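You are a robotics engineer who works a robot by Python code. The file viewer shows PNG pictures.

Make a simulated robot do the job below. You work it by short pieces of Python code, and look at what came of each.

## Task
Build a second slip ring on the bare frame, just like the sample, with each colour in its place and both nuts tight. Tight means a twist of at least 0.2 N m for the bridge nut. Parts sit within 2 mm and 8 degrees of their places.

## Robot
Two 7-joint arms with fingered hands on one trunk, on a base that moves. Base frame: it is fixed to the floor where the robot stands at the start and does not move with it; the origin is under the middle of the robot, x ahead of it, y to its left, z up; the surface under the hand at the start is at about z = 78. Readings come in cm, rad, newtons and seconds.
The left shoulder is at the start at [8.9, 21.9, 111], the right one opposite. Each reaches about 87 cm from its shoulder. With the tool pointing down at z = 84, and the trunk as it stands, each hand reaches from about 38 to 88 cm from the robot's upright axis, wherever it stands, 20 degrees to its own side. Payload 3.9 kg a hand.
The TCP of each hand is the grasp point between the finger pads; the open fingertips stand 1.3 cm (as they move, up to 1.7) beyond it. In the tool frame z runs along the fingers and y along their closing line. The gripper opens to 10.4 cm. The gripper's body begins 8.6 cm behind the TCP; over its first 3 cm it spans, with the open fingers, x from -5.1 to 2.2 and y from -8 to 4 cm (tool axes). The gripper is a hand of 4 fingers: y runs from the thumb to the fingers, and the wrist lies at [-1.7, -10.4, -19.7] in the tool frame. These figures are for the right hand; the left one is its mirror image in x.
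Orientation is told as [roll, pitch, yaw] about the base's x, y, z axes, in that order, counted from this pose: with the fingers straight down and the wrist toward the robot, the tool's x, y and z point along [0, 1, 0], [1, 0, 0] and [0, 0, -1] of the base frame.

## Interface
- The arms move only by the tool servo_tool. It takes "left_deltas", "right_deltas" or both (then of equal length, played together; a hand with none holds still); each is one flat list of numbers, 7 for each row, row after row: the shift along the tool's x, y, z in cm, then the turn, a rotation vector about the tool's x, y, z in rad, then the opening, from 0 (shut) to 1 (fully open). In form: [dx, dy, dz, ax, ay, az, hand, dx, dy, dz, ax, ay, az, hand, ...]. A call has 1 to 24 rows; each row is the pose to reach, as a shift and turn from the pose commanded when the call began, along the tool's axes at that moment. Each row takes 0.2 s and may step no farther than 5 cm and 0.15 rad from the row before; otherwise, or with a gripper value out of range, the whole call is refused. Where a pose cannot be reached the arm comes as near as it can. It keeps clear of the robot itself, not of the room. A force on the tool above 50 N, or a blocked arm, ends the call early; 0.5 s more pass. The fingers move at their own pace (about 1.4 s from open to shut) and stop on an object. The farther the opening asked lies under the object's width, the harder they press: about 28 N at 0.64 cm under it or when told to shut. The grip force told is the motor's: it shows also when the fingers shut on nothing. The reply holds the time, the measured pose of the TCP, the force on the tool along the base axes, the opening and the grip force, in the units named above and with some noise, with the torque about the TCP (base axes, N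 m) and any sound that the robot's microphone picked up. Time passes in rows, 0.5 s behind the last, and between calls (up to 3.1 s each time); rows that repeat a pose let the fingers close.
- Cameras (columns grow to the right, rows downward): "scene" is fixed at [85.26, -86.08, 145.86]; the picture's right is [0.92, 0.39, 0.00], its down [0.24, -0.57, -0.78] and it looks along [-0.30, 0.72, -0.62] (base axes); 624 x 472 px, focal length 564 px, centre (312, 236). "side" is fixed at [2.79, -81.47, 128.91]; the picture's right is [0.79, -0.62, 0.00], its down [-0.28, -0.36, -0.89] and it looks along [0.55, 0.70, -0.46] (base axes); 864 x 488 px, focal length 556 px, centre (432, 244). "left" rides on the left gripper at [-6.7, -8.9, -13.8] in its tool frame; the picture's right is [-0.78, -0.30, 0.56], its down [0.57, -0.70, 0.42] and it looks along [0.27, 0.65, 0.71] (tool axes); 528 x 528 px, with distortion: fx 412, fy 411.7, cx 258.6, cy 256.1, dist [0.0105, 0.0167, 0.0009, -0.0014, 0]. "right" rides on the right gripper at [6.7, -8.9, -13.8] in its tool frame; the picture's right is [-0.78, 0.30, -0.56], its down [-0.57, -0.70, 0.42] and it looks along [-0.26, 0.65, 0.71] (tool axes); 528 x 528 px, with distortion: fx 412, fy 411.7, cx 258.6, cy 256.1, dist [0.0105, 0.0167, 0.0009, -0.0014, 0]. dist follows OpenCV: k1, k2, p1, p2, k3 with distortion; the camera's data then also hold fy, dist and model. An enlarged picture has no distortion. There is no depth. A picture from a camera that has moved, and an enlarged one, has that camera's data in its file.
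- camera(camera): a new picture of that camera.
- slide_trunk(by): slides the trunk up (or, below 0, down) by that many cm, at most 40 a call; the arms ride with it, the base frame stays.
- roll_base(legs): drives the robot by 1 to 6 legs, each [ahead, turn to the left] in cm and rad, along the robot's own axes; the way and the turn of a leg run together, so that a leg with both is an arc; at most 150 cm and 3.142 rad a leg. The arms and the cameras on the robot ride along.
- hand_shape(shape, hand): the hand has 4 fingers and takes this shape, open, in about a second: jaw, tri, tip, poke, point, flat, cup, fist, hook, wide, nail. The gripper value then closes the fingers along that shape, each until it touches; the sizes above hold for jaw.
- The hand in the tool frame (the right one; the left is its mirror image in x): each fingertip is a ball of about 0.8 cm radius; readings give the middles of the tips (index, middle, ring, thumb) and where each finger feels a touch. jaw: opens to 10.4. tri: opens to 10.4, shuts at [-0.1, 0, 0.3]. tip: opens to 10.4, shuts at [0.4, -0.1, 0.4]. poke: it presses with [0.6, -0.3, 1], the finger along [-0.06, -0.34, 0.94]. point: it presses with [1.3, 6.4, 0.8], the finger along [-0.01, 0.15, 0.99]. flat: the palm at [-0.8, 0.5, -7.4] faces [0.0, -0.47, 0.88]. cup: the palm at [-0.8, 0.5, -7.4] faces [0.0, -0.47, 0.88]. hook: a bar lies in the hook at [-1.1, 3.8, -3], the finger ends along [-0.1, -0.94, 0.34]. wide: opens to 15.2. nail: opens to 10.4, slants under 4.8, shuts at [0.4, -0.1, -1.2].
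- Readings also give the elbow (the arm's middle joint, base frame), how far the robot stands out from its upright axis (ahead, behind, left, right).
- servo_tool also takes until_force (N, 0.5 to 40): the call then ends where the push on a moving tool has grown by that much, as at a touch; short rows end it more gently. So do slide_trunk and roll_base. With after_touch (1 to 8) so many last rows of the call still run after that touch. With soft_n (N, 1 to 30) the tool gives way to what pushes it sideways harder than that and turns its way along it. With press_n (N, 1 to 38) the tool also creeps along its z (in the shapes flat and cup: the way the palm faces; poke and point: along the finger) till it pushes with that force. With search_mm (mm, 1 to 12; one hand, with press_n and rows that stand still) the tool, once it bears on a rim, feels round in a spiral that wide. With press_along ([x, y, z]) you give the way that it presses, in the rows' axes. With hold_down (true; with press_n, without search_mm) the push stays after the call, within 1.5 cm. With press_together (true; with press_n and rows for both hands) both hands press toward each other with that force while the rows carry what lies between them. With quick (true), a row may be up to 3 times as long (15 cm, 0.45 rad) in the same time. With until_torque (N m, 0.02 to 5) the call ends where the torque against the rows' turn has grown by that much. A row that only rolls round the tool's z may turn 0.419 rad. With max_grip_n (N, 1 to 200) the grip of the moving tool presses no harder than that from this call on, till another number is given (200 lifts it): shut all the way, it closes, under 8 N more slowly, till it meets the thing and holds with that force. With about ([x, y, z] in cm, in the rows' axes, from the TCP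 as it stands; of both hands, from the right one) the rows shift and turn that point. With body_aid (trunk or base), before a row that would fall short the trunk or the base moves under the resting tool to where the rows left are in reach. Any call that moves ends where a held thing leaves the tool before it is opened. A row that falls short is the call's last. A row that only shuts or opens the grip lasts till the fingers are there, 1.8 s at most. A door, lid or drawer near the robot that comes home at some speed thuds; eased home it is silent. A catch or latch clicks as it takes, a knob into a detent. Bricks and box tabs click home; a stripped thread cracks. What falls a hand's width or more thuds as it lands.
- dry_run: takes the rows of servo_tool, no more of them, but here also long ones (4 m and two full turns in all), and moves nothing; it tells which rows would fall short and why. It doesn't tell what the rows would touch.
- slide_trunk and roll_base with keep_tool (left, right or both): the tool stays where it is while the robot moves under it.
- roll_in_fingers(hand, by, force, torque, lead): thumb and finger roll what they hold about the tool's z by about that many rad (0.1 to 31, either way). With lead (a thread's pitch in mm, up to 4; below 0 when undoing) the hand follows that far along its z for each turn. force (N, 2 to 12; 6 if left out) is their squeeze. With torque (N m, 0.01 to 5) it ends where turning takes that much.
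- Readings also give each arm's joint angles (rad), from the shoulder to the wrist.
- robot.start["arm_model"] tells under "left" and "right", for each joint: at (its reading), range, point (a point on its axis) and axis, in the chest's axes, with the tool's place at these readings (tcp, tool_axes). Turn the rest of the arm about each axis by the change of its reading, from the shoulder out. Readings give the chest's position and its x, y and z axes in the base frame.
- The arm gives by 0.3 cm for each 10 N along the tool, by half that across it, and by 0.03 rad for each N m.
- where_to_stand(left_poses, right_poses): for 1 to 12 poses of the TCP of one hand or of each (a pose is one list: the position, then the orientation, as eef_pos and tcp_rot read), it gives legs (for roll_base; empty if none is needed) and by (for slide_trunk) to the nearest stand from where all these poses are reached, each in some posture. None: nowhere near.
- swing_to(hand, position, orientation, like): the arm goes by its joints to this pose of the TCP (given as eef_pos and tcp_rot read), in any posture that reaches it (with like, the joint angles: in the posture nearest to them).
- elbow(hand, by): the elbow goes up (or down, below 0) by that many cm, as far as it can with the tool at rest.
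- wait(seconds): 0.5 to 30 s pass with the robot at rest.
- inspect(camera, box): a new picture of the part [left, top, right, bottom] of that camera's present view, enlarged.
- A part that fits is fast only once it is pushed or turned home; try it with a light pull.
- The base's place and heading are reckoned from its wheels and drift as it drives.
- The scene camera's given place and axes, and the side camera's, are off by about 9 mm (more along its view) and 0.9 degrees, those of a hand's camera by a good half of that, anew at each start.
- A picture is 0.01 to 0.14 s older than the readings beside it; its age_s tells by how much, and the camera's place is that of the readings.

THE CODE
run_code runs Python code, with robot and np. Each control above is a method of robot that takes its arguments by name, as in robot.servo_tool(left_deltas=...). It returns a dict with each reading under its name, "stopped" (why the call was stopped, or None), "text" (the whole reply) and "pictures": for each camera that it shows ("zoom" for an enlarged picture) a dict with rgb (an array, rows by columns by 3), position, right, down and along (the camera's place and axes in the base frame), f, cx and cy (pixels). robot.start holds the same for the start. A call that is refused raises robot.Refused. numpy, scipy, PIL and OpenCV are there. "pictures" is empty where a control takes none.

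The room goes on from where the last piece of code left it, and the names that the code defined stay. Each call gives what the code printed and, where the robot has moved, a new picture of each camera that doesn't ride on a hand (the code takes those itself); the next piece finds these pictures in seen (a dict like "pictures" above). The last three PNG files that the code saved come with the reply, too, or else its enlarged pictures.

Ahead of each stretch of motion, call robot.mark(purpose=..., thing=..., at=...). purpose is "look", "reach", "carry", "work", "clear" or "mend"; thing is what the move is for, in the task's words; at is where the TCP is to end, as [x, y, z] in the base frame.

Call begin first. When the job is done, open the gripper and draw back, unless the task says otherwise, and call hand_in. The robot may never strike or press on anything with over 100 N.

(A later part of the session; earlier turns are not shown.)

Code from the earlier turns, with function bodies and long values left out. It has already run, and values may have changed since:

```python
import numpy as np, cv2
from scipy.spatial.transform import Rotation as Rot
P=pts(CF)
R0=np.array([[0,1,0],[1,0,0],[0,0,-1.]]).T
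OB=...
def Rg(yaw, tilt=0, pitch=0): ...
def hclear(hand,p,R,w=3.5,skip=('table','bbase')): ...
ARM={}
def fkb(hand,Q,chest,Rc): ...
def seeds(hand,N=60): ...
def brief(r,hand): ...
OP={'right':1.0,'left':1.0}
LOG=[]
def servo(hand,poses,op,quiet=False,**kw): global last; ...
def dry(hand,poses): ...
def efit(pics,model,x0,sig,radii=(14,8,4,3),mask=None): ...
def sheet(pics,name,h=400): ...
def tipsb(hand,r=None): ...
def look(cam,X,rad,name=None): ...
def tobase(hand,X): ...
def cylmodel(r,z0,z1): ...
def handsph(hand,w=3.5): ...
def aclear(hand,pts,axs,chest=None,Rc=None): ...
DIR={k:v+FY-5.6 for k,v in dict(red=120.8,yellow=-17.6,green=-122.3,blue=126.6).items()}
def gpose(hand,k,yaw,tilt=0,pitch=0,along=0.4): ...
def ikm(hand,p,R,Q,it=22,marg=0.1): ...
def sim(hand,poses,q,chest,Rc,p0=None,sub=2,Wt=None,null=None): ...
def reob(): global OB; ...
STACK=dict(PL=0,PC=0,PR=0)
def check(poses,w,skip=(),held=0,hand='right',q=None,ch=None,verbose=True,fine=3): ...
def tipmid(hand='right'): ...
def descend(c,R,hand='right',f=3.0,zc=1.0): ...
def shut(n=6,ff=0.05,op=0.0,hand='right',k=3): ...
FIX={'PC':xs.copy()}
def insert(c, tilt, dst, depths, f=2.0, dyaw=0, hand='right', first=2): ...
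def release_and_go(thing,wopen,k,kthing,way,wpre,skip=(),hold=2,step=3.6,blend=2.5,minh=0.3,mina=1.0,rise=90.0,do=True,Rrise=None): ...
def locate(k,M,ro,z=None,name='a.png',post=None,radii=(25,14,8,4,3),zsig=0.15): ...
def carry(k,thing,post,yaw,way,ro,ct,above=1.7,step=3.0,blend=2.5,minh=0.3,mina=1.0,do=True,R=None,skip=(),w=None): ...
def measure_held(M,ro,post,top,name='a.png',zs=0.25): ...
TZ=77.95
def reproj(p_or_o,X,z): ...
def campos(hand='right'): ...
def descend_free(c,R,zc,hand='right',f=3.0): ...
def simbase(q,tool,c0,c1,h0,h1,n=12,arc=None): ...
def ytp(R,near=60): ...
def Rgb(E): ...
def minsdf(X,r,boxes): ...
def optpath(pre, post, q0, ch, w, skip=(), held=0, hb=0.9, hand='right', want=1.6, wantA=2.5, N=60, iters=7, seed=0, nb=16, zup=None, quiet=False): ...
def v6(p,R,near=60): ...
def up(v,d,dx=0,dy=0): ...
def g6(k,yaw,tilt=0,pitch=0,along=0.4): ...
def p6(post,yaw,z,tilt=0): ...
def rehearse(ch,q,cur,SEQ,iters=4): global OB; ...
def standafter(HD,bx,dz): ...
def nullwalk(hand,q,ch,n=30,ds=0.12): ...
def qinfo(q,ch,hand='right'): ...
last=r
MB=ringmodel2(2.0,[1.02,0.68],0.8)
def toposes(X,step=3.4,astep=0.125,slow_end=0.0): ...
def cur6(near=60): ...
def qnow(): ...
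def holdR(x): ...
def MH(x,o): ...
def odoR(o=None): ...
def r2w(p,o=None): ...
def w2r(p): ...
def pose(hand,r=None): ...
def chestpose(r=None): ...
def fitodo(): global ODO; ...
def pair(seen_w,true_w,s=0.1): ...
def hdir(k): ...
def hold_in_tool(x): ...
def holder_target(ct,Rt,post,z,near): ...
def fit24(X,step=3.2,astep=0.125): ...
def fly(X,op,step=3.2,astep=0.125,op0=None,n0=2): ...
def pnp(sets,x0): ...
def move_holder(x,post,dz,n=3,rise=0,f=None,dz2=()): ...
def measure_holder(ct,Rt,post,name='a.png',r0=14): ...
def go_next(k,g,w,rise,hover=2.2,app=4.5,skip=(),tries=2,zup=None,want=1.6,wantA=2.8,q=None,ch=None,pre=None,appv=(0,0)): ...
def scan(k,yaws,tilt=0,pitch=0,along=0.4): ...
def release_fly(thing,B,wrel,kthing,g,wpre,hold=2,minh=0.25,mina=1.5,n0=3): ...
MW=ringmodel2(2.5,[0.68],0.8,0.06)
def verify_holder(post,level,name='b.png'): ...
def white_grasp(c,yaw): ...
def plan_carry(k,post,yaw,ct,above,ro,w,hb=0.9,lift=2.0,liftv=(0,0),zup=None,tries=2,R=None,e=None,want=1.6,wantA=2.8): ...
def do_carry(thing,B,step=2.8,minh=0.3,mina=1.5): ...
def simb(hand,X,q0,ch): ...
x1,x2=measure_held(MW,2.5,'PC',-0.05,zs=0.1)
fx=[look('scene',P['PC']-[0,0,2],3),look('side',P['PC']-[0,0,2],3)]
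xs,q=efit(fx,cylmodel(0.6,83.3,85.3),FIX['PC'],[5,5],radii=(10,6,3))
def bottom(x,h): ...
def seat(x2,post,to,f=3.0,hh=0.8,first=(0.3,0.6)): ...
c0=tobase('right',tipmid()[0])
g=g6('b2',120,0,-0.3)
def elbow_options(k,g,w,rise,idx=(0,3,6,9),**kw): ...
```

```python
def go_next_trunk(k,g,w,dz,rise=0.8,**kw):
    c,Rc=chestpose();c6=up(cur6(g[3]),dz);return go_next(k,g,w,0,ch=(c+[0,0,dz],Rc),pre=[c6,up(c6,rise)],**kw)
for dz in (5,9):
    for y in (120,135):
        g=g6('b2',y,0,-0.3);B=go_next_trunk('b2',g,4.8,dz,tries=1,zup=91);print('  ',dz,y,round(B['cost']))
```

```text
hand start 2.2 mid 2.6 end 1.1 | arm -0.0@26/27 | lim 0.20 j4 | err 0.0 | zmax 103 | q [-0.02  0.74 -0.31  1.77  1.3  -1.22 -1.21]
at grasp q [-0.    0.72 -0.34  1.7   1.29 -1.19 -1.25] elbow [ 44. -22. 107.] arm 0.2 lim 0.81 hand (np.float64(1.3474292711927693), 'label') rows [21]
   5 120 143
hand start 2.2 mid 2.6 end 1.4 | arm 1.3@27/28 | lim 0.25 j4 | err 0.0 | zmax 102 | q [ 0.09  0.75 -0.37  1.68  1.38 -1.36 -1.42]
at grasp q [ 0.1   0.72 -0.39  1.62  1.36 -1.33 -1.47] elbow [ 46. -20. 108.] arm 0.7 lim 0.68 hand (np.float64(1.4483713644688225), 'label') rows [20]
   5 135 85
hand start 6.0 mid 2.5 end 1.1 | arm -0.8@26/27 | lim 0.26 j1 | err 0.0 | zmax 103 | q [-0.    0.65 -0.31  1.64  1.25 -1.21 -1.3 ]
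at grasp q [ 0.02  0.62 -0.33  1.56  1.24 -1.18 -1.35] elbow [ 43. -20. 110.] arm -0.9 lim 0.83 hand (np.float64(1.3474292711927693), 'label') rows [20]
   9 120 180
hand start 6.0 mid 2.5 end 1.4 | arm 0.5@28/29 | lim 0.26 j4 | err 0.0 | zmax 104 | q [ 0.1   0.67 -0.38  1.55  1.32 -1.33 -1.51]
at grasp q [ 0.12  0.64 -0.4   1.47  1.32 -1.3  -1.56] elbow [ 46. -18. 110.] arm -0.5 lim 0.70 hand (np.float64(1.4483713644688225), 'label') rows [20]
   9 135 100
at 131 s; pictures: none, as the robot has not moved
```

```python
for y in (122,135):
    g=g6('b2',y,0,-0.3);B=go_next('b2',g,4.8,4.5,tries=1,zup=90,wantA=0.5);print(round(B['cost']),B['hc'].round(1))
def swing_eval(q0,q1,w,ch=None,held=0,n=30):
    ch=ch or chestpose();Q=np.linspace(q0,q1,n);x,T,pts,axs=fkb('right',Q,*ch);S=handsph('right',w)
    hc=minsdf(np.einsum('nij,kj->nki',T,S[:,:3])+x[:,None],S[:,3],[v for k,v in OB.items()]);ac=aclear('right',pts,axs,*ch)
    return hc,ac,x
c6=up(cur6(),5.5);q0=sim('right',[(c6[:3],Rg(*c6[3:]))],qnow(),*chestpose(),sub=4)[0][-1]
NW=nullwalk('right',B['Q'][-1],chestpose())
for i in (0,2,4,6):
    gh=up(g6('b2',125,0,-0.3),10);q1=sim('right',[(gh[:3],Rg(*gh[3:]))],NW[i],*chestpose(),sub=6)[0][-1];hc,ac,xx=swing_eval(q0,q1,4.8);print(i,qinfo(NW[i],chestpose()),'swing hand',hc.min().round(1),hc.argmin(),'arm',ac.min().round(1),xx[::7].round(0).tolist())
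```

```text
hand start 0.1 mid 2.1 end 1.1 | arm 0.1@25/28 | lim 0.20 j4 | err 0.0 | zmax 91 | q [-0.04  0.7  -0.18  1.89  1.27 -1.39 -1.16]
at grasp q [-0.04  0.68 -0.21  1.83  1.25 -1.36 -1.21] elbow [ 43. -22. 102.] arm 1.1 lim 0.65 hand (np.float64(1.3547758022688334), 'label') rows [17]
106 [0.1 1.2 1.9 2.1 2.3 2.5 2.9 3.3 3.6 3.3 3.1 3.3 3.6 4.3 5.6 6.  6.  5.2
 4.4 4.2 4.8 4.1 3.4 2.8 2.4 2.1 1.7 1.1]
hand start 0.1 mid 2.0 end 1.4 | arm 0.9@24/29 | lim 0.19 j4 | err 0.0 | zmax 91 | q [ 0.04  0.7  -0.22  1.82  1.33 -1.51 -1.34]
at grasp q [ 0.05  0.68 -0.25  1.76  1.31 -1.48 -1.39] elbow [ 45. -21. 102.] arm 1.0 lim 0.53 hand (np.float64(1.4483713644688225), 'label') rows [17]
104 [0.1 1.2 1.9 2.  2.1 2.3 2.4 2.7 2.9 3.1 2.4 2.1 2.3 2.7 3.9 5.6 6.  6.
 5.4 5.2 5.7 4.3 3.5 3.2 3.  2.6 2.3 2.  1.4]
0 q [ 0.04  0.7  -0.22  1.82  1.33 -1.51 -1.34] elbow [ 45. -21. 103.] arm 1.3 lim 0.50 swing hand -0.2 6 arm 0.6 [[59.0, -24.0, 90.0], [61.0, -12.0, 88.0], [62.0, -2.0, 87.0], [61.0, 6.0, 87.0], [61.0, 10.0, 88.0]]
2 q [ 0.08  0.84 -0.33  1.82  1.44 -1.39 -1.32] elbow [ 47. -23. 105.] arm 2.3 lim 0.62 swing hand 0.3 5 arm 2.1 [[59.0, -24.0, 90.0], [62.0, -11.0, 88.0], [62.0, 0.0, 88.0], [61.0, 7.0, 88.0], [61.0, 10.0, 88.0]]
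4 q [ 0.13  0.96 -0.44  1.83  1.55 -1.28 -1.31] elbow [ 50. -24. 108.] arm 3.3 lim 0.68 swing hand 0.7 4 arm 3.0 [[59.0, -24.0, 90.0], [62.0, -9.0, 89.0], [62.0, 2.0, 89.0], [61.0, 9.0, 89.0], [61.0, 11.0, 88.0]]
6 q [ 0.21  1.08 -0.57  1.83  1.65 -1.17 -1.32] elbow [ 52. -24. 111.] arm 4.4 lim 0.68 swing hand 1.0 3 arm 3.2 [[59.0, -24.0, 90.0], [63.0, -7.0, 89.0], [62.0, 5.0, 90.0], [60.0, 11.0, 89.0], [60.0, 11.0, 88.0]]
at 131 s; pictures: none, as the robot has not moved
```

```python
def rpy_r(R): return [float(v) for v in Rot.from_matrix(odoR().T@R@R0.T).as_euler('xyz')]
def swing(v,q):
    global last
    r=robot.swing_to(hand='right',position=[float(u) for u in w2r(v[:3])],orientation=rpy_r(Rg(*v[3:])),like=[float(u) for u in q]);last=r;LOG.append(r['text']);brief(r,'right');print('q miss',(qnow()-q).round(2),'pose miss',(cur6(v[3])-v).round(2));return r
def line6(vs,step=3.4):
    X=np.concatenate([np.linspace(a,b,12) for a,b in zip(vs[:-1],vs[1:])]);return toposes(X,step)
g=g6('b2',122,0,-0.3);gh=up(g,11.5);qg=sim('right',[(g[:3],Rg(*g[3:]))],NW[5],*chestpose(),sub=4)[0][-1];q1=sim('right',[(gh[:3],Rg(*gh[3:]))],qg,*chestpose(),sub=6)[0][-1]
c6=cur6();c7=up(c6,7);pl=line6([c6,c7]);q0=simb('right',np.linspace(c6,c7,5)[None],qnow(),chestpose())[0][0,-1]
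hc,ac,xx=swing_eval(q0,q1,4.8);print(hc.min(),ac.min(),qinfo(qg,chestpose()));assert hc.min()>1.5 and ac.min()>2.5
h,Rh=pose('right');robot.mark(purpose='clear',thing='white disc',at=[float(v) for v in w2r(c7[:3])])
servo('right',[(h,Rh)]*2+pl,[6.5/10.4]*3+[4.75/10.4]*(len(pl)-1))
robot.mark(purpose='reach',thing='brass ring',at=[float(v) for v in w2r(g[:3])])
r=swing(gh,q1);print(tipmid())
assert not r['stopped']
pl=line6([cur6(),up(g,2.2)]);c=check(pl,4.8,skip=('b2',));assert c['hand']>0.6 and c['arm']>1.5
r=servo('right',pl,OP['right']);print(tipmid())
x=locate('b2',MB,2.0,z=78.77,post='PC',zsig=0.03)
```

```text
2.5324197 4.089759046437397 q [ 0.08  1.01 -0.5   1.85  1.51 -1.06 -1.15] elbow [ 49. -25. 109.] arm 2.8 lim 0.66
t 133.9 stop None pos [58.06, -24.87, 91.71] rot [-4.4 -3.  51.8] F [-0.2, 0.3, 0.3] T [-0.03, -0.03, -0.02] open 4.92 grip 0.1 tips [1.01, 2.92, -1.08] [0.05, -3.24, -1.24] elb [16.57, -29.16, 106.81] q [-0.885, 0.267, 0.873, 2.347, 1.333, -1.283, -0.852] chest [11.27, 3.84, 124.96]
t 136.3 stop None pos [60.63, 9.71, 89.19] rot [-2.000e-01 -1.000e-01  1.215e+02] F [0.1, -0.3, 0.0] T [-0.01, 0.01, 0.0] open 4.63 grip 0.0 tips [0.99, 3.03, -1.12] [0.05, -3.24, -1.24] elb [49.76, -28.31, 113.62] q [0.058, 1.196, -0.3, 2.096, 1.651, -1.155, -0.97] chest [11.23, 3.8, 124.66]
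q miss [-0.    0.01 -0.    0.01 -0.    0.    0.  ] pose miss [-0.06 -0.04 -0.16  0.05 -0.17  0.24]
(array([ 0.52 , -0.105, -1.18 ]), np.float64(4.741206509805528))
rows 5 hand (1.09, 'label', 4) arm 3.1 4 ikerr 0.0 limit 0.44 j 4 qend [ 0.07  1.05 -0.46  1.91  1.53 -1.07 -1.11]
t 137.7 stop None pos [60.71, 9.82, 80.17] rot [  0.2  -0.5 121.4] F [-0.3, -0.3, -0.6] T [0.01, -0.02, -0.03] open 4.63 grip 0.0 tips [0.99, 3.03, -1.12] [0.05, -3.24, -1.24] elb [48.64, -26.23, 109.42] q [0.075, 1.049, -0.459, 1.906, 1.536, -1.082, -1.11] chest [11.24, 3.81, 124.67]
(array([ 0.52 , -0.105, -1.18 ]), np.float64(4.741206509805528))
b2 [ 6.0559e+01  1.0006e+01  7.8779e+01 -0.0000e+00  0.0000e+00 -0.0000e+00
  2.0000e-02] [0.77] was [60.62 10.1  78.78]
at 138 s; pictures: scene, side, a.png
```

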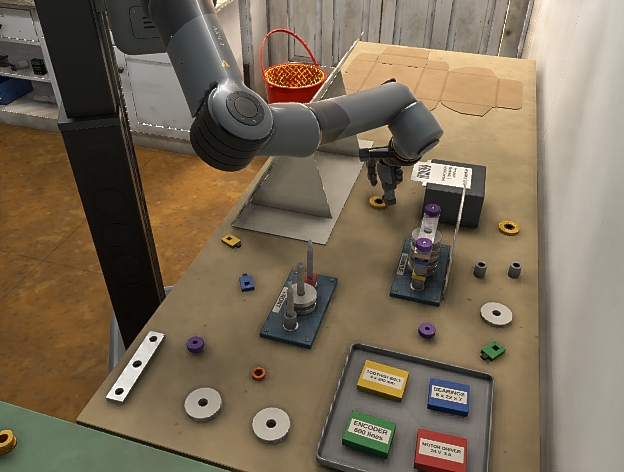

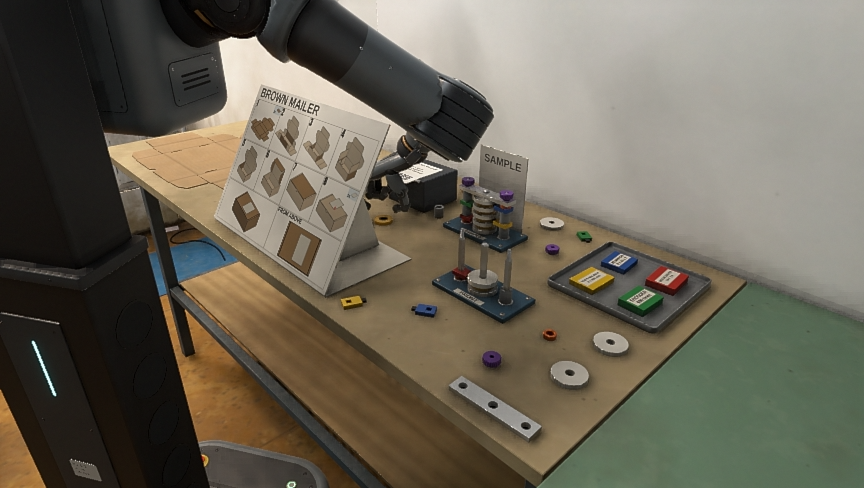

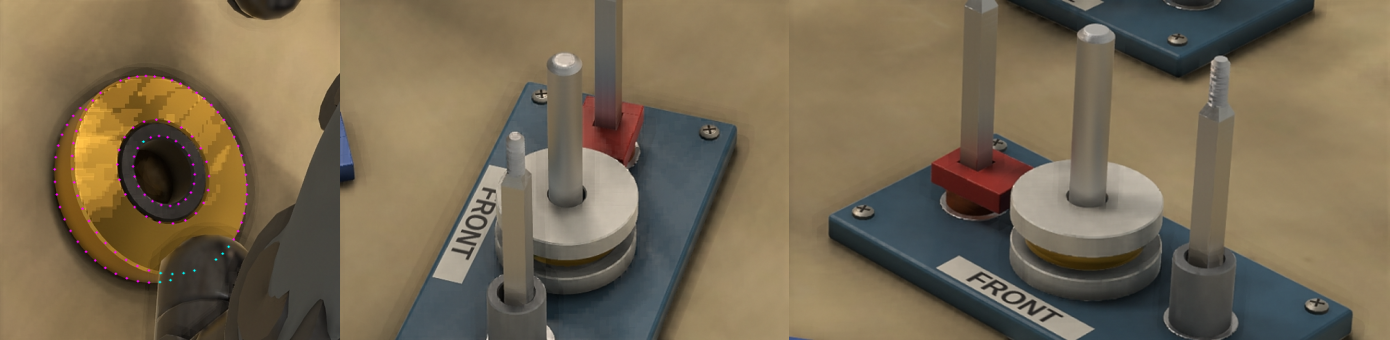

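```python
def flat_grasp(c,yaw,n,gmin,pitch=-0.3,zc=0.9,tilt=0):
    r=descend(c,Rg(yaw,tilt,pitch),zc=zc);hts=tipsb('right')[[0,3],2]-TZ
    assert r['stopped'] and hts.max()<1.3,hts
    shut(n);assert tipmid()[1]>gmin
flat_grasp(x[:3],122,6,3.3)
B=plan_carry('b2','PC',52,np.r_[tipmid()[0][:2]+[0,0.03],-1.0],2.2,2.0,3.6,zup=91)
r=do_carry('brass ring',B)
x1,x2=measure_held(MB,2.0,'PC',-0.15,zs=0.25)
```

```text
t 139.9 stop stopped in row 8 (right hand): the force on the tool changed by as much as was asked; the commanded pose now lies on the row's line, as far along as the tool got pos [60.67, 9.57, 77.65] rot [  0.2  -0.4 121.4] F [-0.2, 0.2, 0.0] T [-0.03, 0.0, 0.0] open 4.62 grip 0.0 tips [0.95, 3.0, -1.22] [0.07, -3.26, -1.27] elb [48.22, -25.65, 108.53] q [0.077, 1.009, -0.492, 1.847, 1.513, -1.059, -1.152] chest [11.23, 3.81, 124.67]
['right_touch: [-, -, -, [0.55, -2.69, -0.32]]'] ball heights [0.94 0.95] off [-0.01 -0.09]
t 141.6 stop None pos [60.69, 9.7, 77.6] rot [  0.2  -0.4 121.4] F [-0.4, 0.3, 1.0] T [0.0, -0.02, -0.01] open 3.42 grip 6.3 tips [0.83, 2.29, -1.24] [-0.02, -2.7, -1.27] elb [48.45, -25.6, 108.47] q [0.079, 1.007, -0.492, 1.847, 1.513, -1.059, -1.152] chest [11.24, 3.8, 124.67]
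['right_touch: [[0.89, 1.83, -1.2], -, -, [0.1, -1.97, -1.2]]'] gap 3.46
hand start 1.1 mid 1.2 end 1.4 | arm 2.9@0/27 | lim 0.19 j1 | err 0.0 | zmax 91 | q [-0.89  0.34  0.81  2.26  1.34 -1.27 -0.82]
hand start 1.1 mid 1.2 end 1.4 | arm 2.9@0/27 | lim 0.20 j1 | err 0.0 | zmax 91 | q [-0.89  0.34  0.81  2.26  1.34 -1.27 -0.82]
down q [-0.85  0.31  0.71  2.16  1.27 -1.2  -0.9 ] elbow [ 19. -29. 106.] arm 11.9 lim 0.30 rows [17]
t 145.4 stop None pos [58.04, -24.97, 88.62] rot [-0.1 -0.8 51.5] F [-0.3, 0.2, -0.7] T [0.01, -0.02, -0.03] open 3.24 grip 6.3 tips [0.83, 2.29, -1.24] [-0.02, -2.6, -1.28] elb [17.49, -30.31, 107.46] q [-0.88, 0.33, 0.806, 2.257, 1.333, -1.271, -0.827] chest [11.25, 3.79, 124.66]
['right_touch: [[0.72, 1.78, -0.91], -, -, [-0.49, -1.9, -0.6]]'] gap 3.36 miss [ 0.04 -0.16 -0.15  0.04 -0.06 -0.4 ]
hand  [ 5.8399e+01 -2.4046e+01  8.9357e+01  1.1900e-01 -1.2500e-01 -0.0000e+00
 -2.5000e-02] [0.83] tool [ 0.32  0.04 -0.74] offset [ 0.24 -0.04]
fixed [ 5.8164e+01 -2.4229e+01  8.9553e+01  9.5000e-02 -1.1600e-01  1.0000e-03
  2.4000e-02] [0.84, 0.68] offset [-0.01 -0.24]
at 145 s; pictures: scene, side, a.png
```

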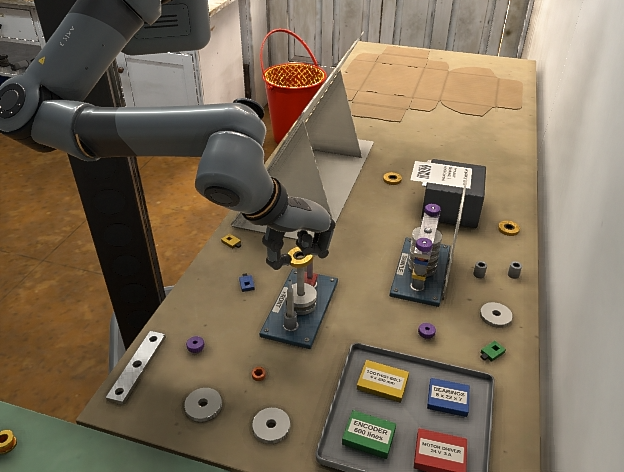

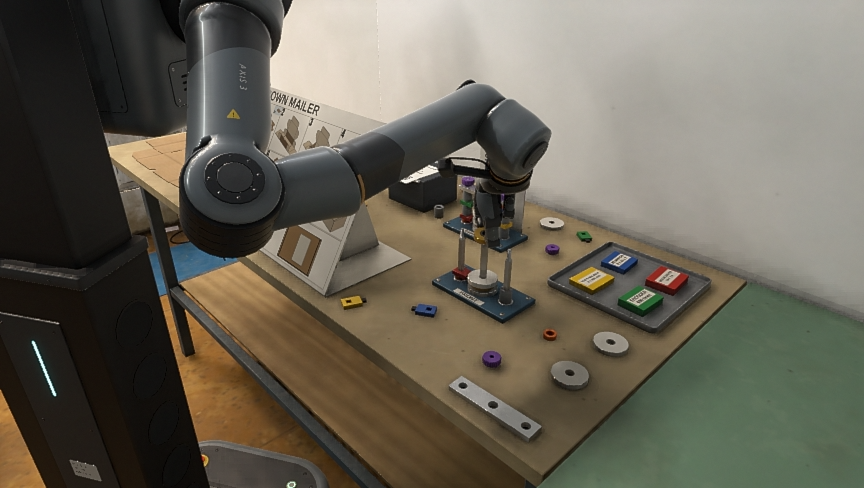

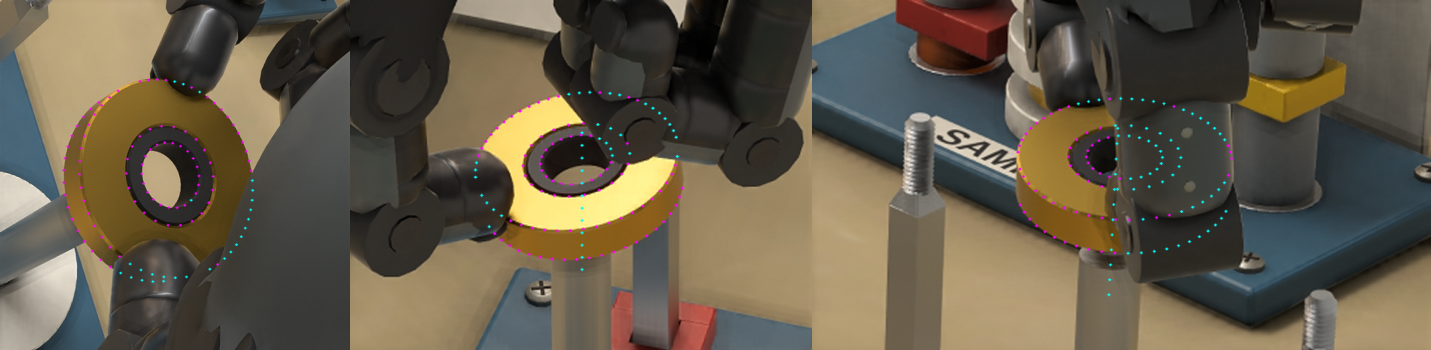

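```python
r=seat(x2,'PC',85.0,first=(0.15,0.45))
c0=tobase('right',tipmid()[0]);a=look('right',c0+[0,0,0.5],3.5);b=look('scene',c0,4)
STACK['PC']=3.2;TF=reob()
py=look('scene',P['yellow'],2.8);ps=look('side',P['yellow'],2.8)
xy,q=efit([py,ps],MH,np.r_[P['yellow'],0,0,np.radians(DIR['yellow'])],[.5,.5,.1,1e-4,1e-4,.1]);print(xy.round(2),np.degrees(xy[5]),q);P['yellow']=xy[:3].copy();DIR['yellow']=np.degrees(xy[5]);TF=reob()
sheet([a,b,py,ps],'a.png',260)
for t in (0,8,15):
    for al in (0.5,1.0): print(t,al,end=' ');scan('yellow',range(36,69,6),t,0,al)
```

```text
t 148.0 stop None pos [57.95, -24.9, 84.04] rot [ 1.8  7.8 51.4] F [-0.5, -0.1, -0.6] T [-0.01, -0.02, -0.01] open 3.2 grip 5.9 tips [0.88, 2.33, -1.11] [-0.02, -2.6, -1.28] elb [19.36, -30.84, 106.84] q [-0.841, 0.405, 0.66, 2.175, 1.168, -1.265, -0.738] chest [11.23, 3.8, 124.66]
['right_touch: [[0.64, 1.75, -0.77], -, -, [-0.39, -1.86, -0.48]]'] went down 4.58
[ 38.73 -13.38  78.74   0.     0.    -0.3 ] -16.985183271906074 [0.6, 0.36]
0 0.5 yellow 36:1.0boar 42:0.7boar 48:0.3boar 54:0.0boar 60:-0.4boar 66:-0.8boar
0 1.0 yellow 36:1.3boar 42:1.0boar 48:0.6boar 54:0.3boar 60:0.0boar 66:-0.4boar
8 0.5 yellow 36:1.7bbas 42:1.4bbas 48:1.0boar 54:0.6boar 60:0.2boar 66:-0.3boar
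8 1.0 yellow 36:1.9bbas 42:1.6bbas 48:1.3bbas 54:1.0boar 60:0.6boar 66:0.2boar
15 0.5 yellow 36:1.8bbas 42:1.5bbas 48:1.3bbas 54:1.0bbas 60:0.7boar 66:0.3boar
15 1.0 yellow 36:2.0bbas 42:1.7bbas 48:1.4bbas 54:1.2bbas 60:1.0bbas 66:0.7boar
at 148 s; pictures: scene, side, a.png
```

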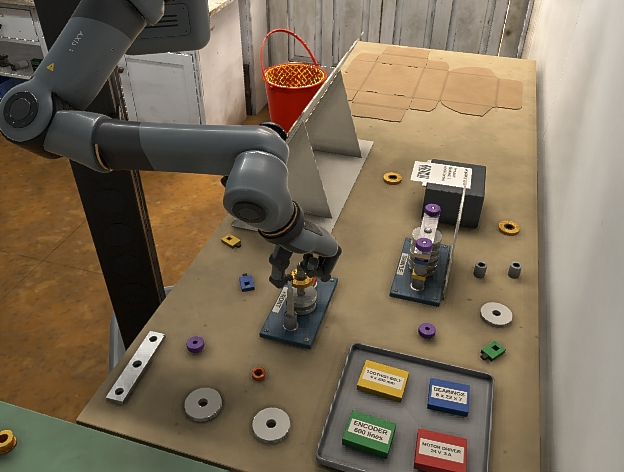

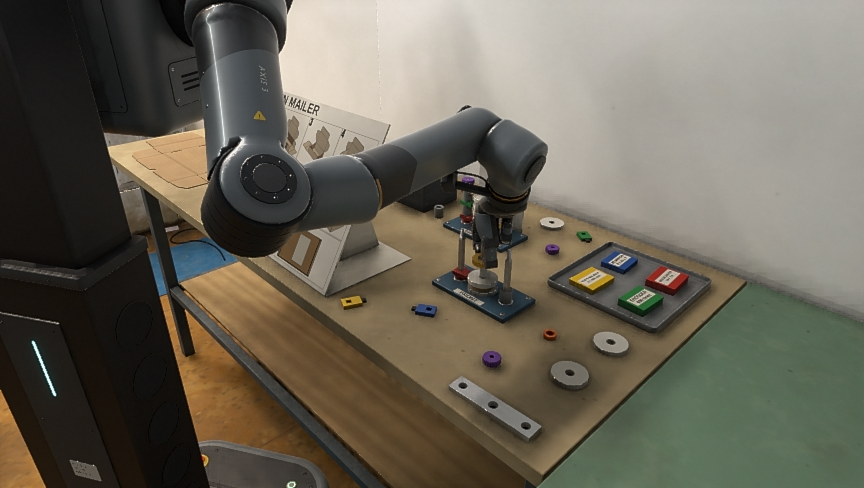

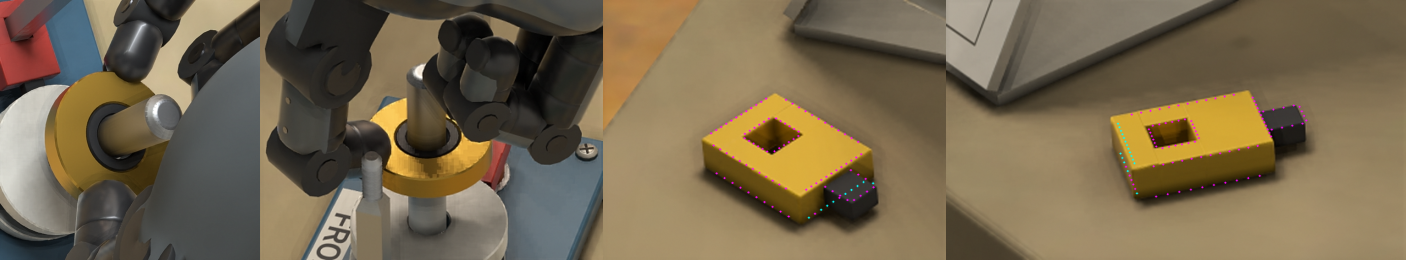

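```python
g=g6('yellow',52,6,0,0.8)
for dz in (0,5):
    print('trunk',dz)
    B=go_next('yellow',g,3.2,5.5,tries=1,zup=90,appv=(0.3,-0.6),app=5) if dz==0 else go_next_trunk('yellow',g,3.2,dz,tries=1,zup=90,appv=(0.3,-0.6),app=5)
    ch=(chestpose()[0]+[0,0,dz],chestpose()[1]);qg=simb('right',np.linspace(B['X'][-1],g,3)[None],B['Q'][-1],ch)[0][0,-1]
    for yy in (168,185):
        e=p6('PR',yy,90.2,6);r2=optpath([g,up(g,3,0.2,-0.4)],[up(e,1),e,up(e,-4)],qg,ch,2,skip=('PR','yellow'),held=2.2,iters=4,N=40,zup=91)
```

```text
trunk 0
hand start 0.0 mid 0.9 end 0.2 | arm 1.3@17/21 | lim -0.06 j4 | err 0.0 | zmax 91 | q [-1.2  -0.33  0.36  2.49  1.   -1.23 -1.17]
at grasp q [-1.15 -0.35  0.37  2.43  0.98 -1.22 -1.22] elbow [  5. -13. 109.] arm 1.3 lim 0.00 hand (np.float64(0.8132943302829816), 'board') rows [13]
hand start 0.5 mid 0.9 end -0.2 | arm 2.0@3/32 | lim -0.05 j1 | err 0.0 | zmax 90 | q [-0.77  1.29  0.29  1.81  1.71 -1.71 -2.36]
hand start 0.5 mid 0.8 end 0.4 | arm 2.0@3/35 | lim -0.05 j1 | err 0.0 | zmax 90 | q [-0.79  1.34  0.24  1.9   1.6  -1.71 -2.53]
trunk 5
hand start 1.8 mid 0.9 end 0.2 | arm 2.1@16/19 | lim -0.00 j1 | err 0.0 | zmax 91 | q [-1.14 -0.28  0.33  2.33  0.99 -1.12 -1.22]
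at grasp q [-1.1  -0.27  0.33  2.26  0.99 -1.09 -1.25] elbow [  6. -15. 113.] arm 3.1 lim 0.05 hand (np.float64(0.8132943302829816), 'board') rows [11]
hand start 0.5 mid 0.8 end -0.2 | arm 2.8@2/32 | lim 0.00 j1 | err 0.0 | zmax 91 | q [-0.61  1.16  0.15  1.71  1.56 -1.72 -2.39]
hand start 0.5 mid 0.8 end 0.4 | arm 2.8@2/35 | lim 0.00 j1 | err 0.0 | zmax 90 | q [-0.62  1.21  0.07  1.8   1.45 -1.72 -2.56]
at 148 s; pictures: none, as the robot has not moved
```

```python
def iksols(v,ch,N=300,top=8,dmin=0.55):
    p=ch[1].T@(v[:3]-ch[0]);R=ch[1].T@Rg(*v[3:]);Q,pts,axs,ok=ikm('right',np.tile(p,(N,1)),np.tile(R,(N,1,1)),seeds('right',N),it=35,marg=0.03);Q=Q[ok]
    if len(Q)==0: return []
    _,_,pts,axs=fkb('right',Q,*ch);ac=aclear('right',pts,axs,*ch);lim=np.minimum(Q-ARM['right']['lo'],ARM['right']['hi']-Q).min(1);sc=np.minimum(ac,6)/12+np.minimum(lim,0.6);out=[]
    for i in np.argsort(-sc):
        if all(np.abs(Q[i]-o).max()>dmin for o in out): out.append(Q[i])
        if len(out)>=top: break
    return out
for dz in (0,8,14):
    ch=(chestpose()[0]+[0,0,dz],chestpose()[1]);print('trunk',dz)
    for q in iksols(up(g,3),ch,top=7): print('  ',qinfo(q,ch))
```

```text
trunk 0
   q [ 0.07  1.91 -1.8   2.2  -1.64 -0.72  2.81] elbow [ 48. -32. 132.] arm 15.3 lim 0.19
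   q [ 0.61  1.9  -2.37  2.18 -1.67 -0.74  2.82] elbow [ 48. -31. 131.] arm 15.3 lim 0.19
   q [-0.47  1.91 -1.23  2.2  -1.61 -0.71  2.82] elbow [ 47. -32. 132.] arm 15.3 lim 0.19
   q [ 2.19  1.97  2.36  2.08 -1.71 -0.7   2.84] elbow [ 47. -32. 132.] arm 15.3 lim 0.16
   q [ 2.69  1.92  1.91  2.43  1.89  0.73 -0.81] elbow [ 48. -31. 133.] arm 14.1 lim 0.08
   q [-1.12  1.89 -0.55  2.17 -1.59 -0.69  2.82] elbow [ 47. -32. 132.] arm 15.3 lim 0.03
   q [ 2.94  1.96  1.63  2.06 -1.65 -0.72  2.84] elbow [ 47. -31. 132.] arm 15.3 lim 0.03
trunk 8
   q [ 2.53  2.23  2.13  2.17  1.87  0.58 -0.88] elbow [ 44. -34. 133.] arm 13.9 lim 0.34
   q [-0.91  1.52 -0.59  2.28  2.05  0.45 -1.06] elbow [ 41. -37. 133.] arm 13.6 lim 0.23
   q [ 0.01  1.62 -1.73  1.94 -1.56 -0.74  2.78] elbow [ 48. -32. 131.] arm 15.3 lim 0.23
   q [ 0.48  1.59 -2.18  2.3   1.99  0.87 -0.8 ] elbow [ 52. -29. 131.] arm 14.1 lim 0.22
   q [-0.54  1.59 -1.08  1.94 -1.67 -0.58  2.79] elbow [ 44. -35. 132.] arm 15.3 lim 0.21
   q [-0.42  1.65 -1.17  2.31  2.01  0.64 -0.93] elbow [ 46. -34. 133.] arm 13.8 lim 0.21
   q [ 2.78  2.24  1.85  1.79 -1.73 -0.63  2.86] elbow [ 45. -33. 132.] arm 15.4 lim 0.14
trunk 14
   q [-0.65  1.37 -0.86  2.08  1.98  0.44 -1.03] elbow [ 40. -36. 133.] arm 13.6 lim 0.43
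   q [ 0.42  1.37 -2.14  2.08  2.03  0.92 -0.74] elbow [ 52. -27. 131.] arm 14.2 lim 0.43
   q [-0.09  1.46 -1.52  2.09  1.98  0.7  -0.86] elbow [ 47. -33. 133.] arm 13.9 lim 0.42
   q [-0.01  1.43 -1.69  1.72 -1.57 -0.73  2.82] elbow [ 48. -32. 132.] arm 15.3 lim 0.18
   q [ 2.79  2.4   1.89  1.93  1.84  0.59 -0.82] elbow [ 43. -32. 134.] arm 14.0 lim 0.16
   q [-0.44  1.39 -1.14  1.72 -1.76 -0.53  2.85] elbow [ 43. -35. 132.] arm 15.3 lim 0.15
   q [ 0.51  1.28 -2.38  1.71 -1.34 -0.99  2.86] elbow [ 53. -26. 130.] arm 15.3 lim 0.14
at 148 s; pictures: none, as the robot has not moved
```

```python
for dz in (11,15,20):
    print('trunk',dz)
    B=go_next_trunk('yellow',g,3.2,dz,tries=1,zup=92,appv=(0.3,-0.6),app=5,rise=0.1)
    ch=(chestpose()[0]+[0,0,dz],chestpose()[1]);qg=simb('right',np.linspace(B['X'][-1],g,3)[None],B['Q'][-1],ch)[0][0,-1]
    e=p6('PR',178,90.2,6);r2=optpath([g,up(g,3,0.2,-0.4)],[up(e,1),e,up(e,-4)],qg,ch,2,skip=('PR','yellow'),held=2.2,iters=4,N=40,zup=91);print(r2['Q'][::5].round(2))
```

```text
trunk 11
hand start 6.0 mid 1.3 end 0.2 | arm 3.3@16/20 | lim 0.08 j1 | err 0.0 | zmax 97 | q [-1.05 -0.22  0.32  2.13  1.01 -1.01 -1.28]
at grasp q [-1.   -0.21  0.33  2.05  1.02 -0.98 -1.32] elbow [  8. -16. 117.] arm 3.5 lim 0.15 hand (np.float64(0.8132943302829816), 'board') rows [12]
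hand start 0.5 mid 0.8 end 0.0 | arm 3.7@0/34 | lim 0.10 j1 | err 0.0 | zmax 90 | q [-0.46  1.03 -0.01  1.6   1.31 -1.73 -2.56]
[[-1.01 -0.2   0.32  2.05  1.03 -0.97 -1.31]
 [-0.97 -0.18  0.47  2.14  1.07 -1.21 -1.33]
 [-0.79  0.23  0.63  1.91  1.31 -1.53 -1.55]
 [-0.64  0.57  0.55  1.68  1.36 -1.78 -1.9 ]
 [-0.61  0.85  0.34  1.67  1.42 -1.82 -2.19]
 [-0.59  1.03  0.19  1.74  1.42 -1.81 -2.4 ]
 [-0.57  1.08  0.13  1.74  1.39 -1.8  -2.51]]
trunk 15
hand start 6.0 mid 1.2 end 0.2 | arm 3.4@16/21 | lim 0.13 j1 | err 0.0 | zmax 100 | q [-0.97 -0.18  0.33  1.98  1.04 -0.94 -1.34]
at grasp q [-0.93 -0.17  0.34  1.9   1.06 -0.91 -1.38] elbow [ 10. -17. 120.] arm 3.7 lim 0.22 hand (np.float64(0.8132943302829816), 'board') rows [13]
hand start 0.5 mid 0.8 end 0.0 | arm 3.7@2/34 | lim 0.17 j1 | err 0.0 | zmax 91 | q [-0.37  0.93 -0.07  1.45  1.21 -1.71 -2.63]
[[-0.93 -0.16  0.33  1.9   1.06 -0.9  -1.37]
 [-0.94 -0.16  0.42  2.    1.08 -1.07 -1.37]
 [-0.83  0.15  0.54  1.88  1.25 -1.32 -1.54]
 [-0.69  0.47  0.51  1.73  1.36 -1.59 -1.83]
 [-0.57  0.71  0.37  1.67  1.34 -1.8  -2.14]
 [-0.52  0.93  0.16  1.67  1.34 -1.81 -2.41]
 [-0.48  0.98  0.05  1.62  1.27 -1.79 -2.57]]
trunk 20
hand start 6.0 mid 1.1 end 0.2 | arm 3.7@18/22 | lim 0.21 j1 | err 0.0 | zmax 105 | q [-0.87 -0.14  0.34  1.78  1.09 -0.87 -1.43]
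at grasp q [-0.82 -0.12  0.36  1.68  1.13 -0.84 -1.48] elbow [ 13. -17. 123.] arm 4.7 lim 0.28 hand (np.float64(0.8132943302829816), 'board') rows [14]
hand start 0.5 mid 0.8 end 0.0 | arm 4.2@2/34 | lim 0.24 j6 | err 0.0 | zmax 91 | q [-0.25  0.83 -0.14  1.24  1.12 -1.64 -2.72]
[[-0.82 -0.12  0.36  1.68  1.13 -0.84 -1.48]
 [-0.88 -0.06  0.38  1.82  1.15 -0.95 -1.43]
 [-0.79  0.24  0.45  1.7   1.31 -1.2  -1.64]
 [-0.63  0.53  0.38  1.56  1.36 -1.48 -1.91]
 [-0.49  0.73  0.19  1.53  1.3  -1.68 -2.18]
 [-0.41  0.85  0.04  1.53  1.22 -1.76 -2.46]
 [-0.37  0.89 -0.03  1.45  1.17 -1.74 -2.64]]
at 148 s; pictures: none, as the robot has not moved
```

```python
def trunk(by,**kw):
    global last
    r=robot.slide_trunk(by=by,**kw);last=r;LOG.append(r['text']);brief(r,'right');return r
h,Rh=pose('right');robot.mark(purpose='clear',thing='brass ring',at=[float(v) for v in w2r(h+[0,0,14])])
servo('right',[(h,Rh)]*2,4.9/10.4,quiet=True)
r=trunk(14);assert not r['stopped']
gh=up(g,2.2,0.15,-0.5);best=None
for sd in range(2):
    r1=optpath([cur6()],[up(g,5.5,0.8,-2.2),gh],qnow(),chestpose(),3.2,skip=('yellow',),iters=6,N=50,zup=93,seed=sd)
    if best is None or r1['cost']<best['cost']: best=r1
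B=best;print(dry('right',fit24(B['X'])[0]).split('\n')[0]);assert B['hc'].min()>0.5 and B['ac'].min()>2
robot.mark(purpose='reach',thing='yellow brush holder',at=[float(v) for v in w2r(g[:3])])
r=fly(B['X'],3.2/10.4);print(qinfo(qnow(),chestpose()))
def locate_holder(k,post,name='a.png'):
    cc=P[k]+0.6*hdir(k);a=look('right',cc,3.0)
    x,q=efit([a],MH,np.r_[P[k][:2],78.75,0,0,np.radians(DIR[k])],[1,1,0.03,1e-4,1e-4,0.1],radii=(30,18,10,5,3));print(k,x[:3].round(2),np.degrees(x[5]).round(1),q,'was',P[k].round(2),round(DIR[k],1))
    sheet([a,look('scene',np.r_[P[post][:2],82.5],6),look('side',np.r_[P[post][:2],82.5],5.5)],name,340);return x
x=locate_holder('yellow','PC')
```

```text
t 151.7 stop None pos [58.02, -24.87, 98.07] rot [ 1.8  7.8 51.4] F [0.2, -0.6, 0.8] T [0.01, -0.02, -0.02] open 4.9 grip 0.0 tips [1.01, 3.16, -1.09] [0.12, -3.36, -1.12] elb [19.97, -30.75, 120.85] q [-0.836, 0.398, 0.665, 2.178, 1.164, -1.276, -0.742] chest [11.31, 3.72, 138.72]
hand start 6.0 mid 2.3 end 0.7 | arm 3.5@15/19 | lim 0.14 j1 | err 0.0 | zmax 98 | q [-0.98 -0.19  0.34  2.01  1.04 -0.97 -1.33]
hand start 6.0 mid 2.3 end 0.7 | arm 3.5@15/19 | lim 0.14 j1 | err 0.0 | zmax 98 | q [-0.98 -0.19  0.34  2.01  1.04 -0.97 -1.33]
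every row is in reach
t 154.5 stop None pos [39.45, -14.57, 79.97] rot [ 5.8 -0.1 51.5] F [0.5, -0.2, 0.0] T [-0.01, -0.01, -0.02] open 3.21 grip 0.1 tips [0.88, 2.36, -1.17] [0.04, -2.51, -1.31] elb [9.3, -24.39, 123.0] q [-1.077, 0.084, 0.15, 2.011, 1.14, -0.724, -1.194] chest [11.2, 3.87, 138.81]
[] gap 3.34 miss [-0.06  0.14 -0.04  0.04 -0.16 -0.06]
q [-1.08  0.08  0.15  2.01  1.14 -0.72 -1.19] elbow [ 10. -24. 123.] arm 9.2 lim 0.07
yellow [ 38.81 -13.22  78.81] -16.9 [0.71] was [ 38.73 -13.38  78.74] -17.0
at 154 s; pictures: scene, side, a.png
```

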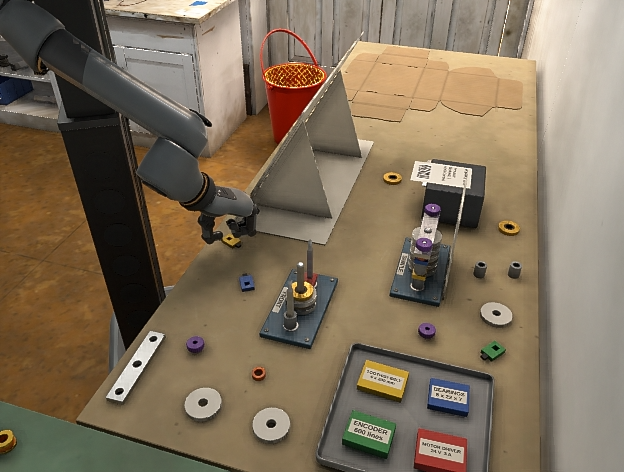

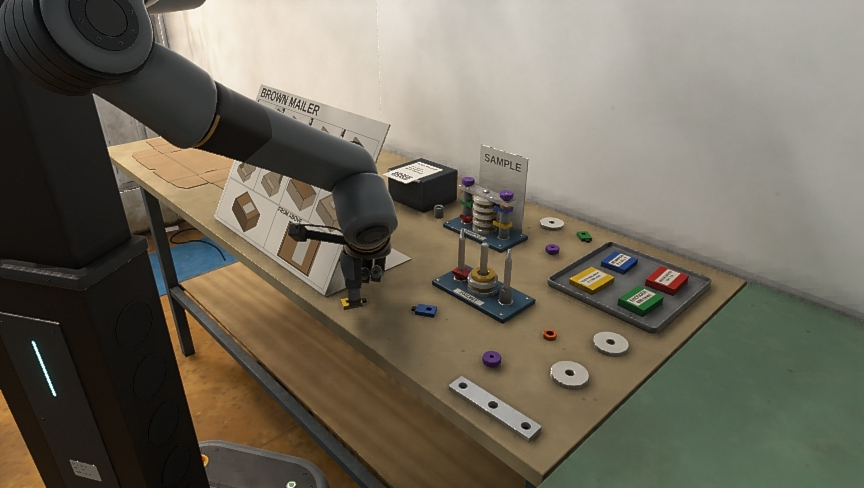

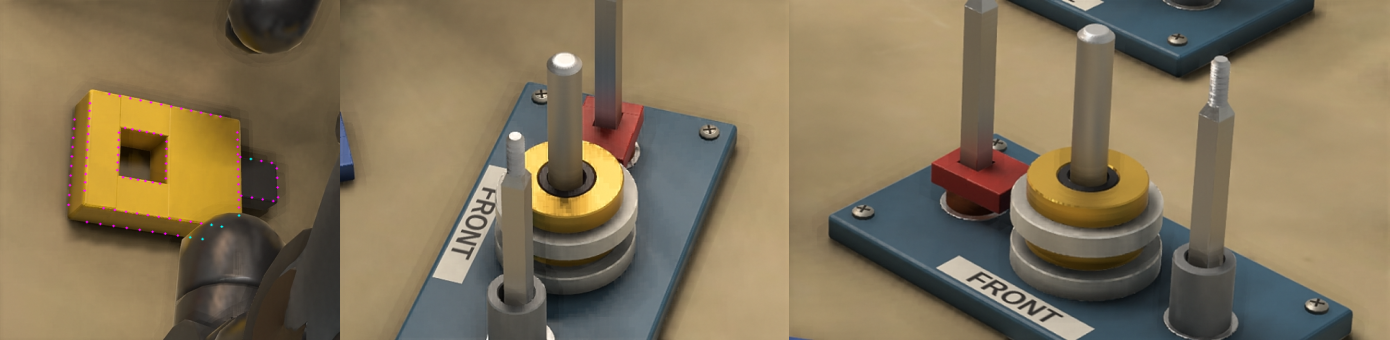

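```python
P['yellow']=x[:3].copy();DIR['yellow']=np.degrees(x[5]);TF=reob();cg=P['yellow']+0.65*hdir('yellow')
print(hclear('right',*gpose('right','yellow',53,6,0,0.65),3.3,('table','yellow')))
flat_grasp(cg,53,5,1.6,pitch=0,tilt=6)
def held_holder_fit(x0,name='b.png',r0=25):
    a=look('right',x0[:3]+0.6*np.array([np.cos(x0[5]),np.sin(x0[5]),0]),3.0)
    x,q=efit([a],MH,x0,[.5,.5,0.08,.1,.1,0.2],radii=(r0,14,8,4,3));print('held',x[:3].round(2),np.degrees(x[3:]).round(1),q);sheet([a],name,300);return x
x[5]-=np.radians(4);xa=held_holder_fit(x)
```

```text
(np.float64(0.5476563565834258), 'board')
t 156.9 stop stopped in row 9 (right hand): the force on the tool changed by as much as was asked; the commanded pose now lies on the row's line, as far along as the tool got pos [39.36, -14.19, 77.5] rot [ 6.1 -0.2 52.3] F [0.4, 0.4, 1.8] T [0.0, 0.05, 0.02] open 3.25 grip 0.0 tips [0.88, 2.36, -1.17] [0.04, -2.51, -1.31] elb [11.92, -27.24, 123.0] q [-1.04, 0.229, 0.049, 1.922, 1.206, -0.581, -1.171] chest [11.21, 3.83, 138.76]
['right_touch: [-, -, -, [-0.06, -2.52, -0.48]]'] ball heights [0.81 0.85] off [ 0.11 -0.13]
t 158.0 stop None pos [39.22, -14.21, 77.51] rot [ 6.1 -0.2 52.3] F [-0.5, 0.1, 1.4] T [-0.03, 0.02, 0.0] open 2.05 grip 5.0 tips [0.88, 1.47, -1.24] [0.12, -2.02, -1.38] elb [11.92, -27.24, 123.0] q [-1.04, 0.229, 0.049, 1.918, 1.211, -0.581, -1.178] chest [11.22, 3.83, 138.77]
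['right_touch: [[0.62, 0.87, -1.03], -, -, [0.21, -1.6, -1.05]]'] gap 1.97
held [ 38.58 -13.45  79.09] [ -1.   -0.5 -18.1] [0.85]
at 158 s; pictures: scene, side, b.png
```

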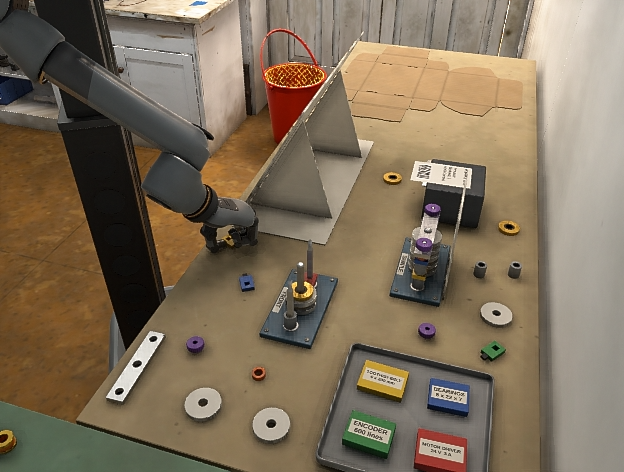

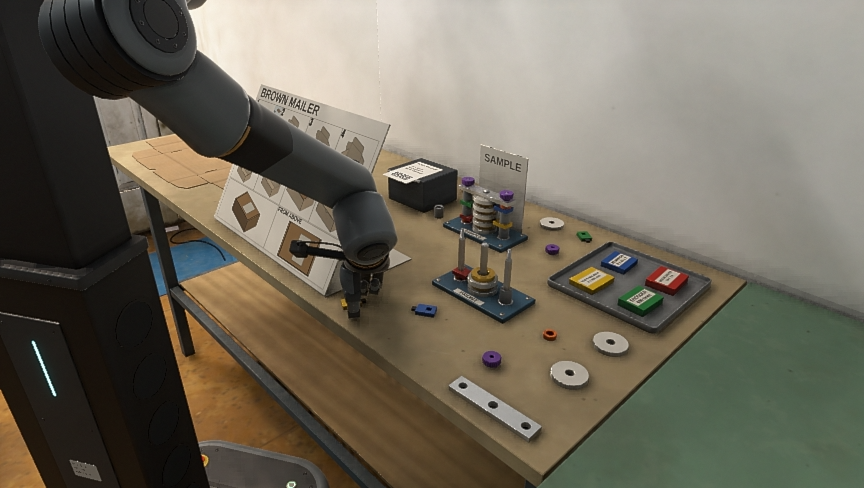

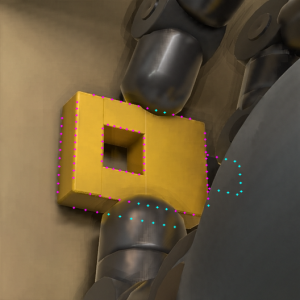

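```python
xa[:3]=reproj(campos(),xa[:3],78.72);xa[3:5]=0;ct,Rt=hold_in_tool(xa);print(ct.round(2))
e=holder_target(ct,Rt,'PR',90.8,170);print(e.round(1))
B=plan_carry('yellow','PR',170,ct,0,2.2,2.0,lift=2.5,liftv=(0.2,-0.7),zup=91,e=e);print(dry('right',fit24(B['X'],2.8)[0]).split('\n')[0])
r=do_carry('yellow brush holder',B)
xa,xf,(a,b,c)=measure_holder(ct,Rt,'PR',r0=25)
```

```text
[ 1.06 -0.23 -1.1 ]
[ 58.7 -28.   89.6 167.    6.1  -0.2]
hand start 0.8 mid 1.0 end 1.5 | arm 6.0@0/30 | lim 0.07 j1 | err 0.0 | zmax 92 | q [-0.48  0.98  0.1   1.59  1.37 -1.78 -2.43]
hand start 0.8 mid 1.1 end 1.5 | arm 6.0@0/30 | lim 0.07 j1 | err 0.0 | zmax 91 | q [-0.47  0.97  0.11  1.59  1.36 -1.79 -2.43]
down q [-0.37  0.92 -0.01  1.42  1.29 -1.71 -2.5 ] elbow [ 40. -31. 122.] arm 14.2 lim 0.30 rows [20]
every row is in reach
t 162.5 stop None pos [58.23, -28.61, 89.56] rot [  6.3  -0.4 166.4] F [-0.8, -0.2, -0.9] T [0.01, 0.03, 0.03] open 1.81 grip 5.2 tips [0.88, 1.47, -1.24] [0.04, -1.91, -1.23] elb [40.2, -34.3, 126.92] q [-0.469, 1.108, -0.014, 1.58, 1.499, -1.676, -2.414] chest [11.2, 3.82, 138.77]
['right_touch: [[0.61, 1.05, -1.0], -, -, [0.33, -1.34, -1.22]]'] gap 1.88 miss [ 0.2   0.11 -0.03 -0.01  0.17 -0.23]
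hand  [ 59.04 -29.04  91.  ] [ 1.8  0.2 94.7] [0.74] offset [ 0.35 -0.06] moved in hand [ 0.16 -0.19 -0.22]
fixed [ 59.01 -29.3   91.05] [ 1.6  1.5 94.9] [0.72, 0.6] offset [ 0.31 -0.34]
at 162 s; pictures: scene, side, a.png
```

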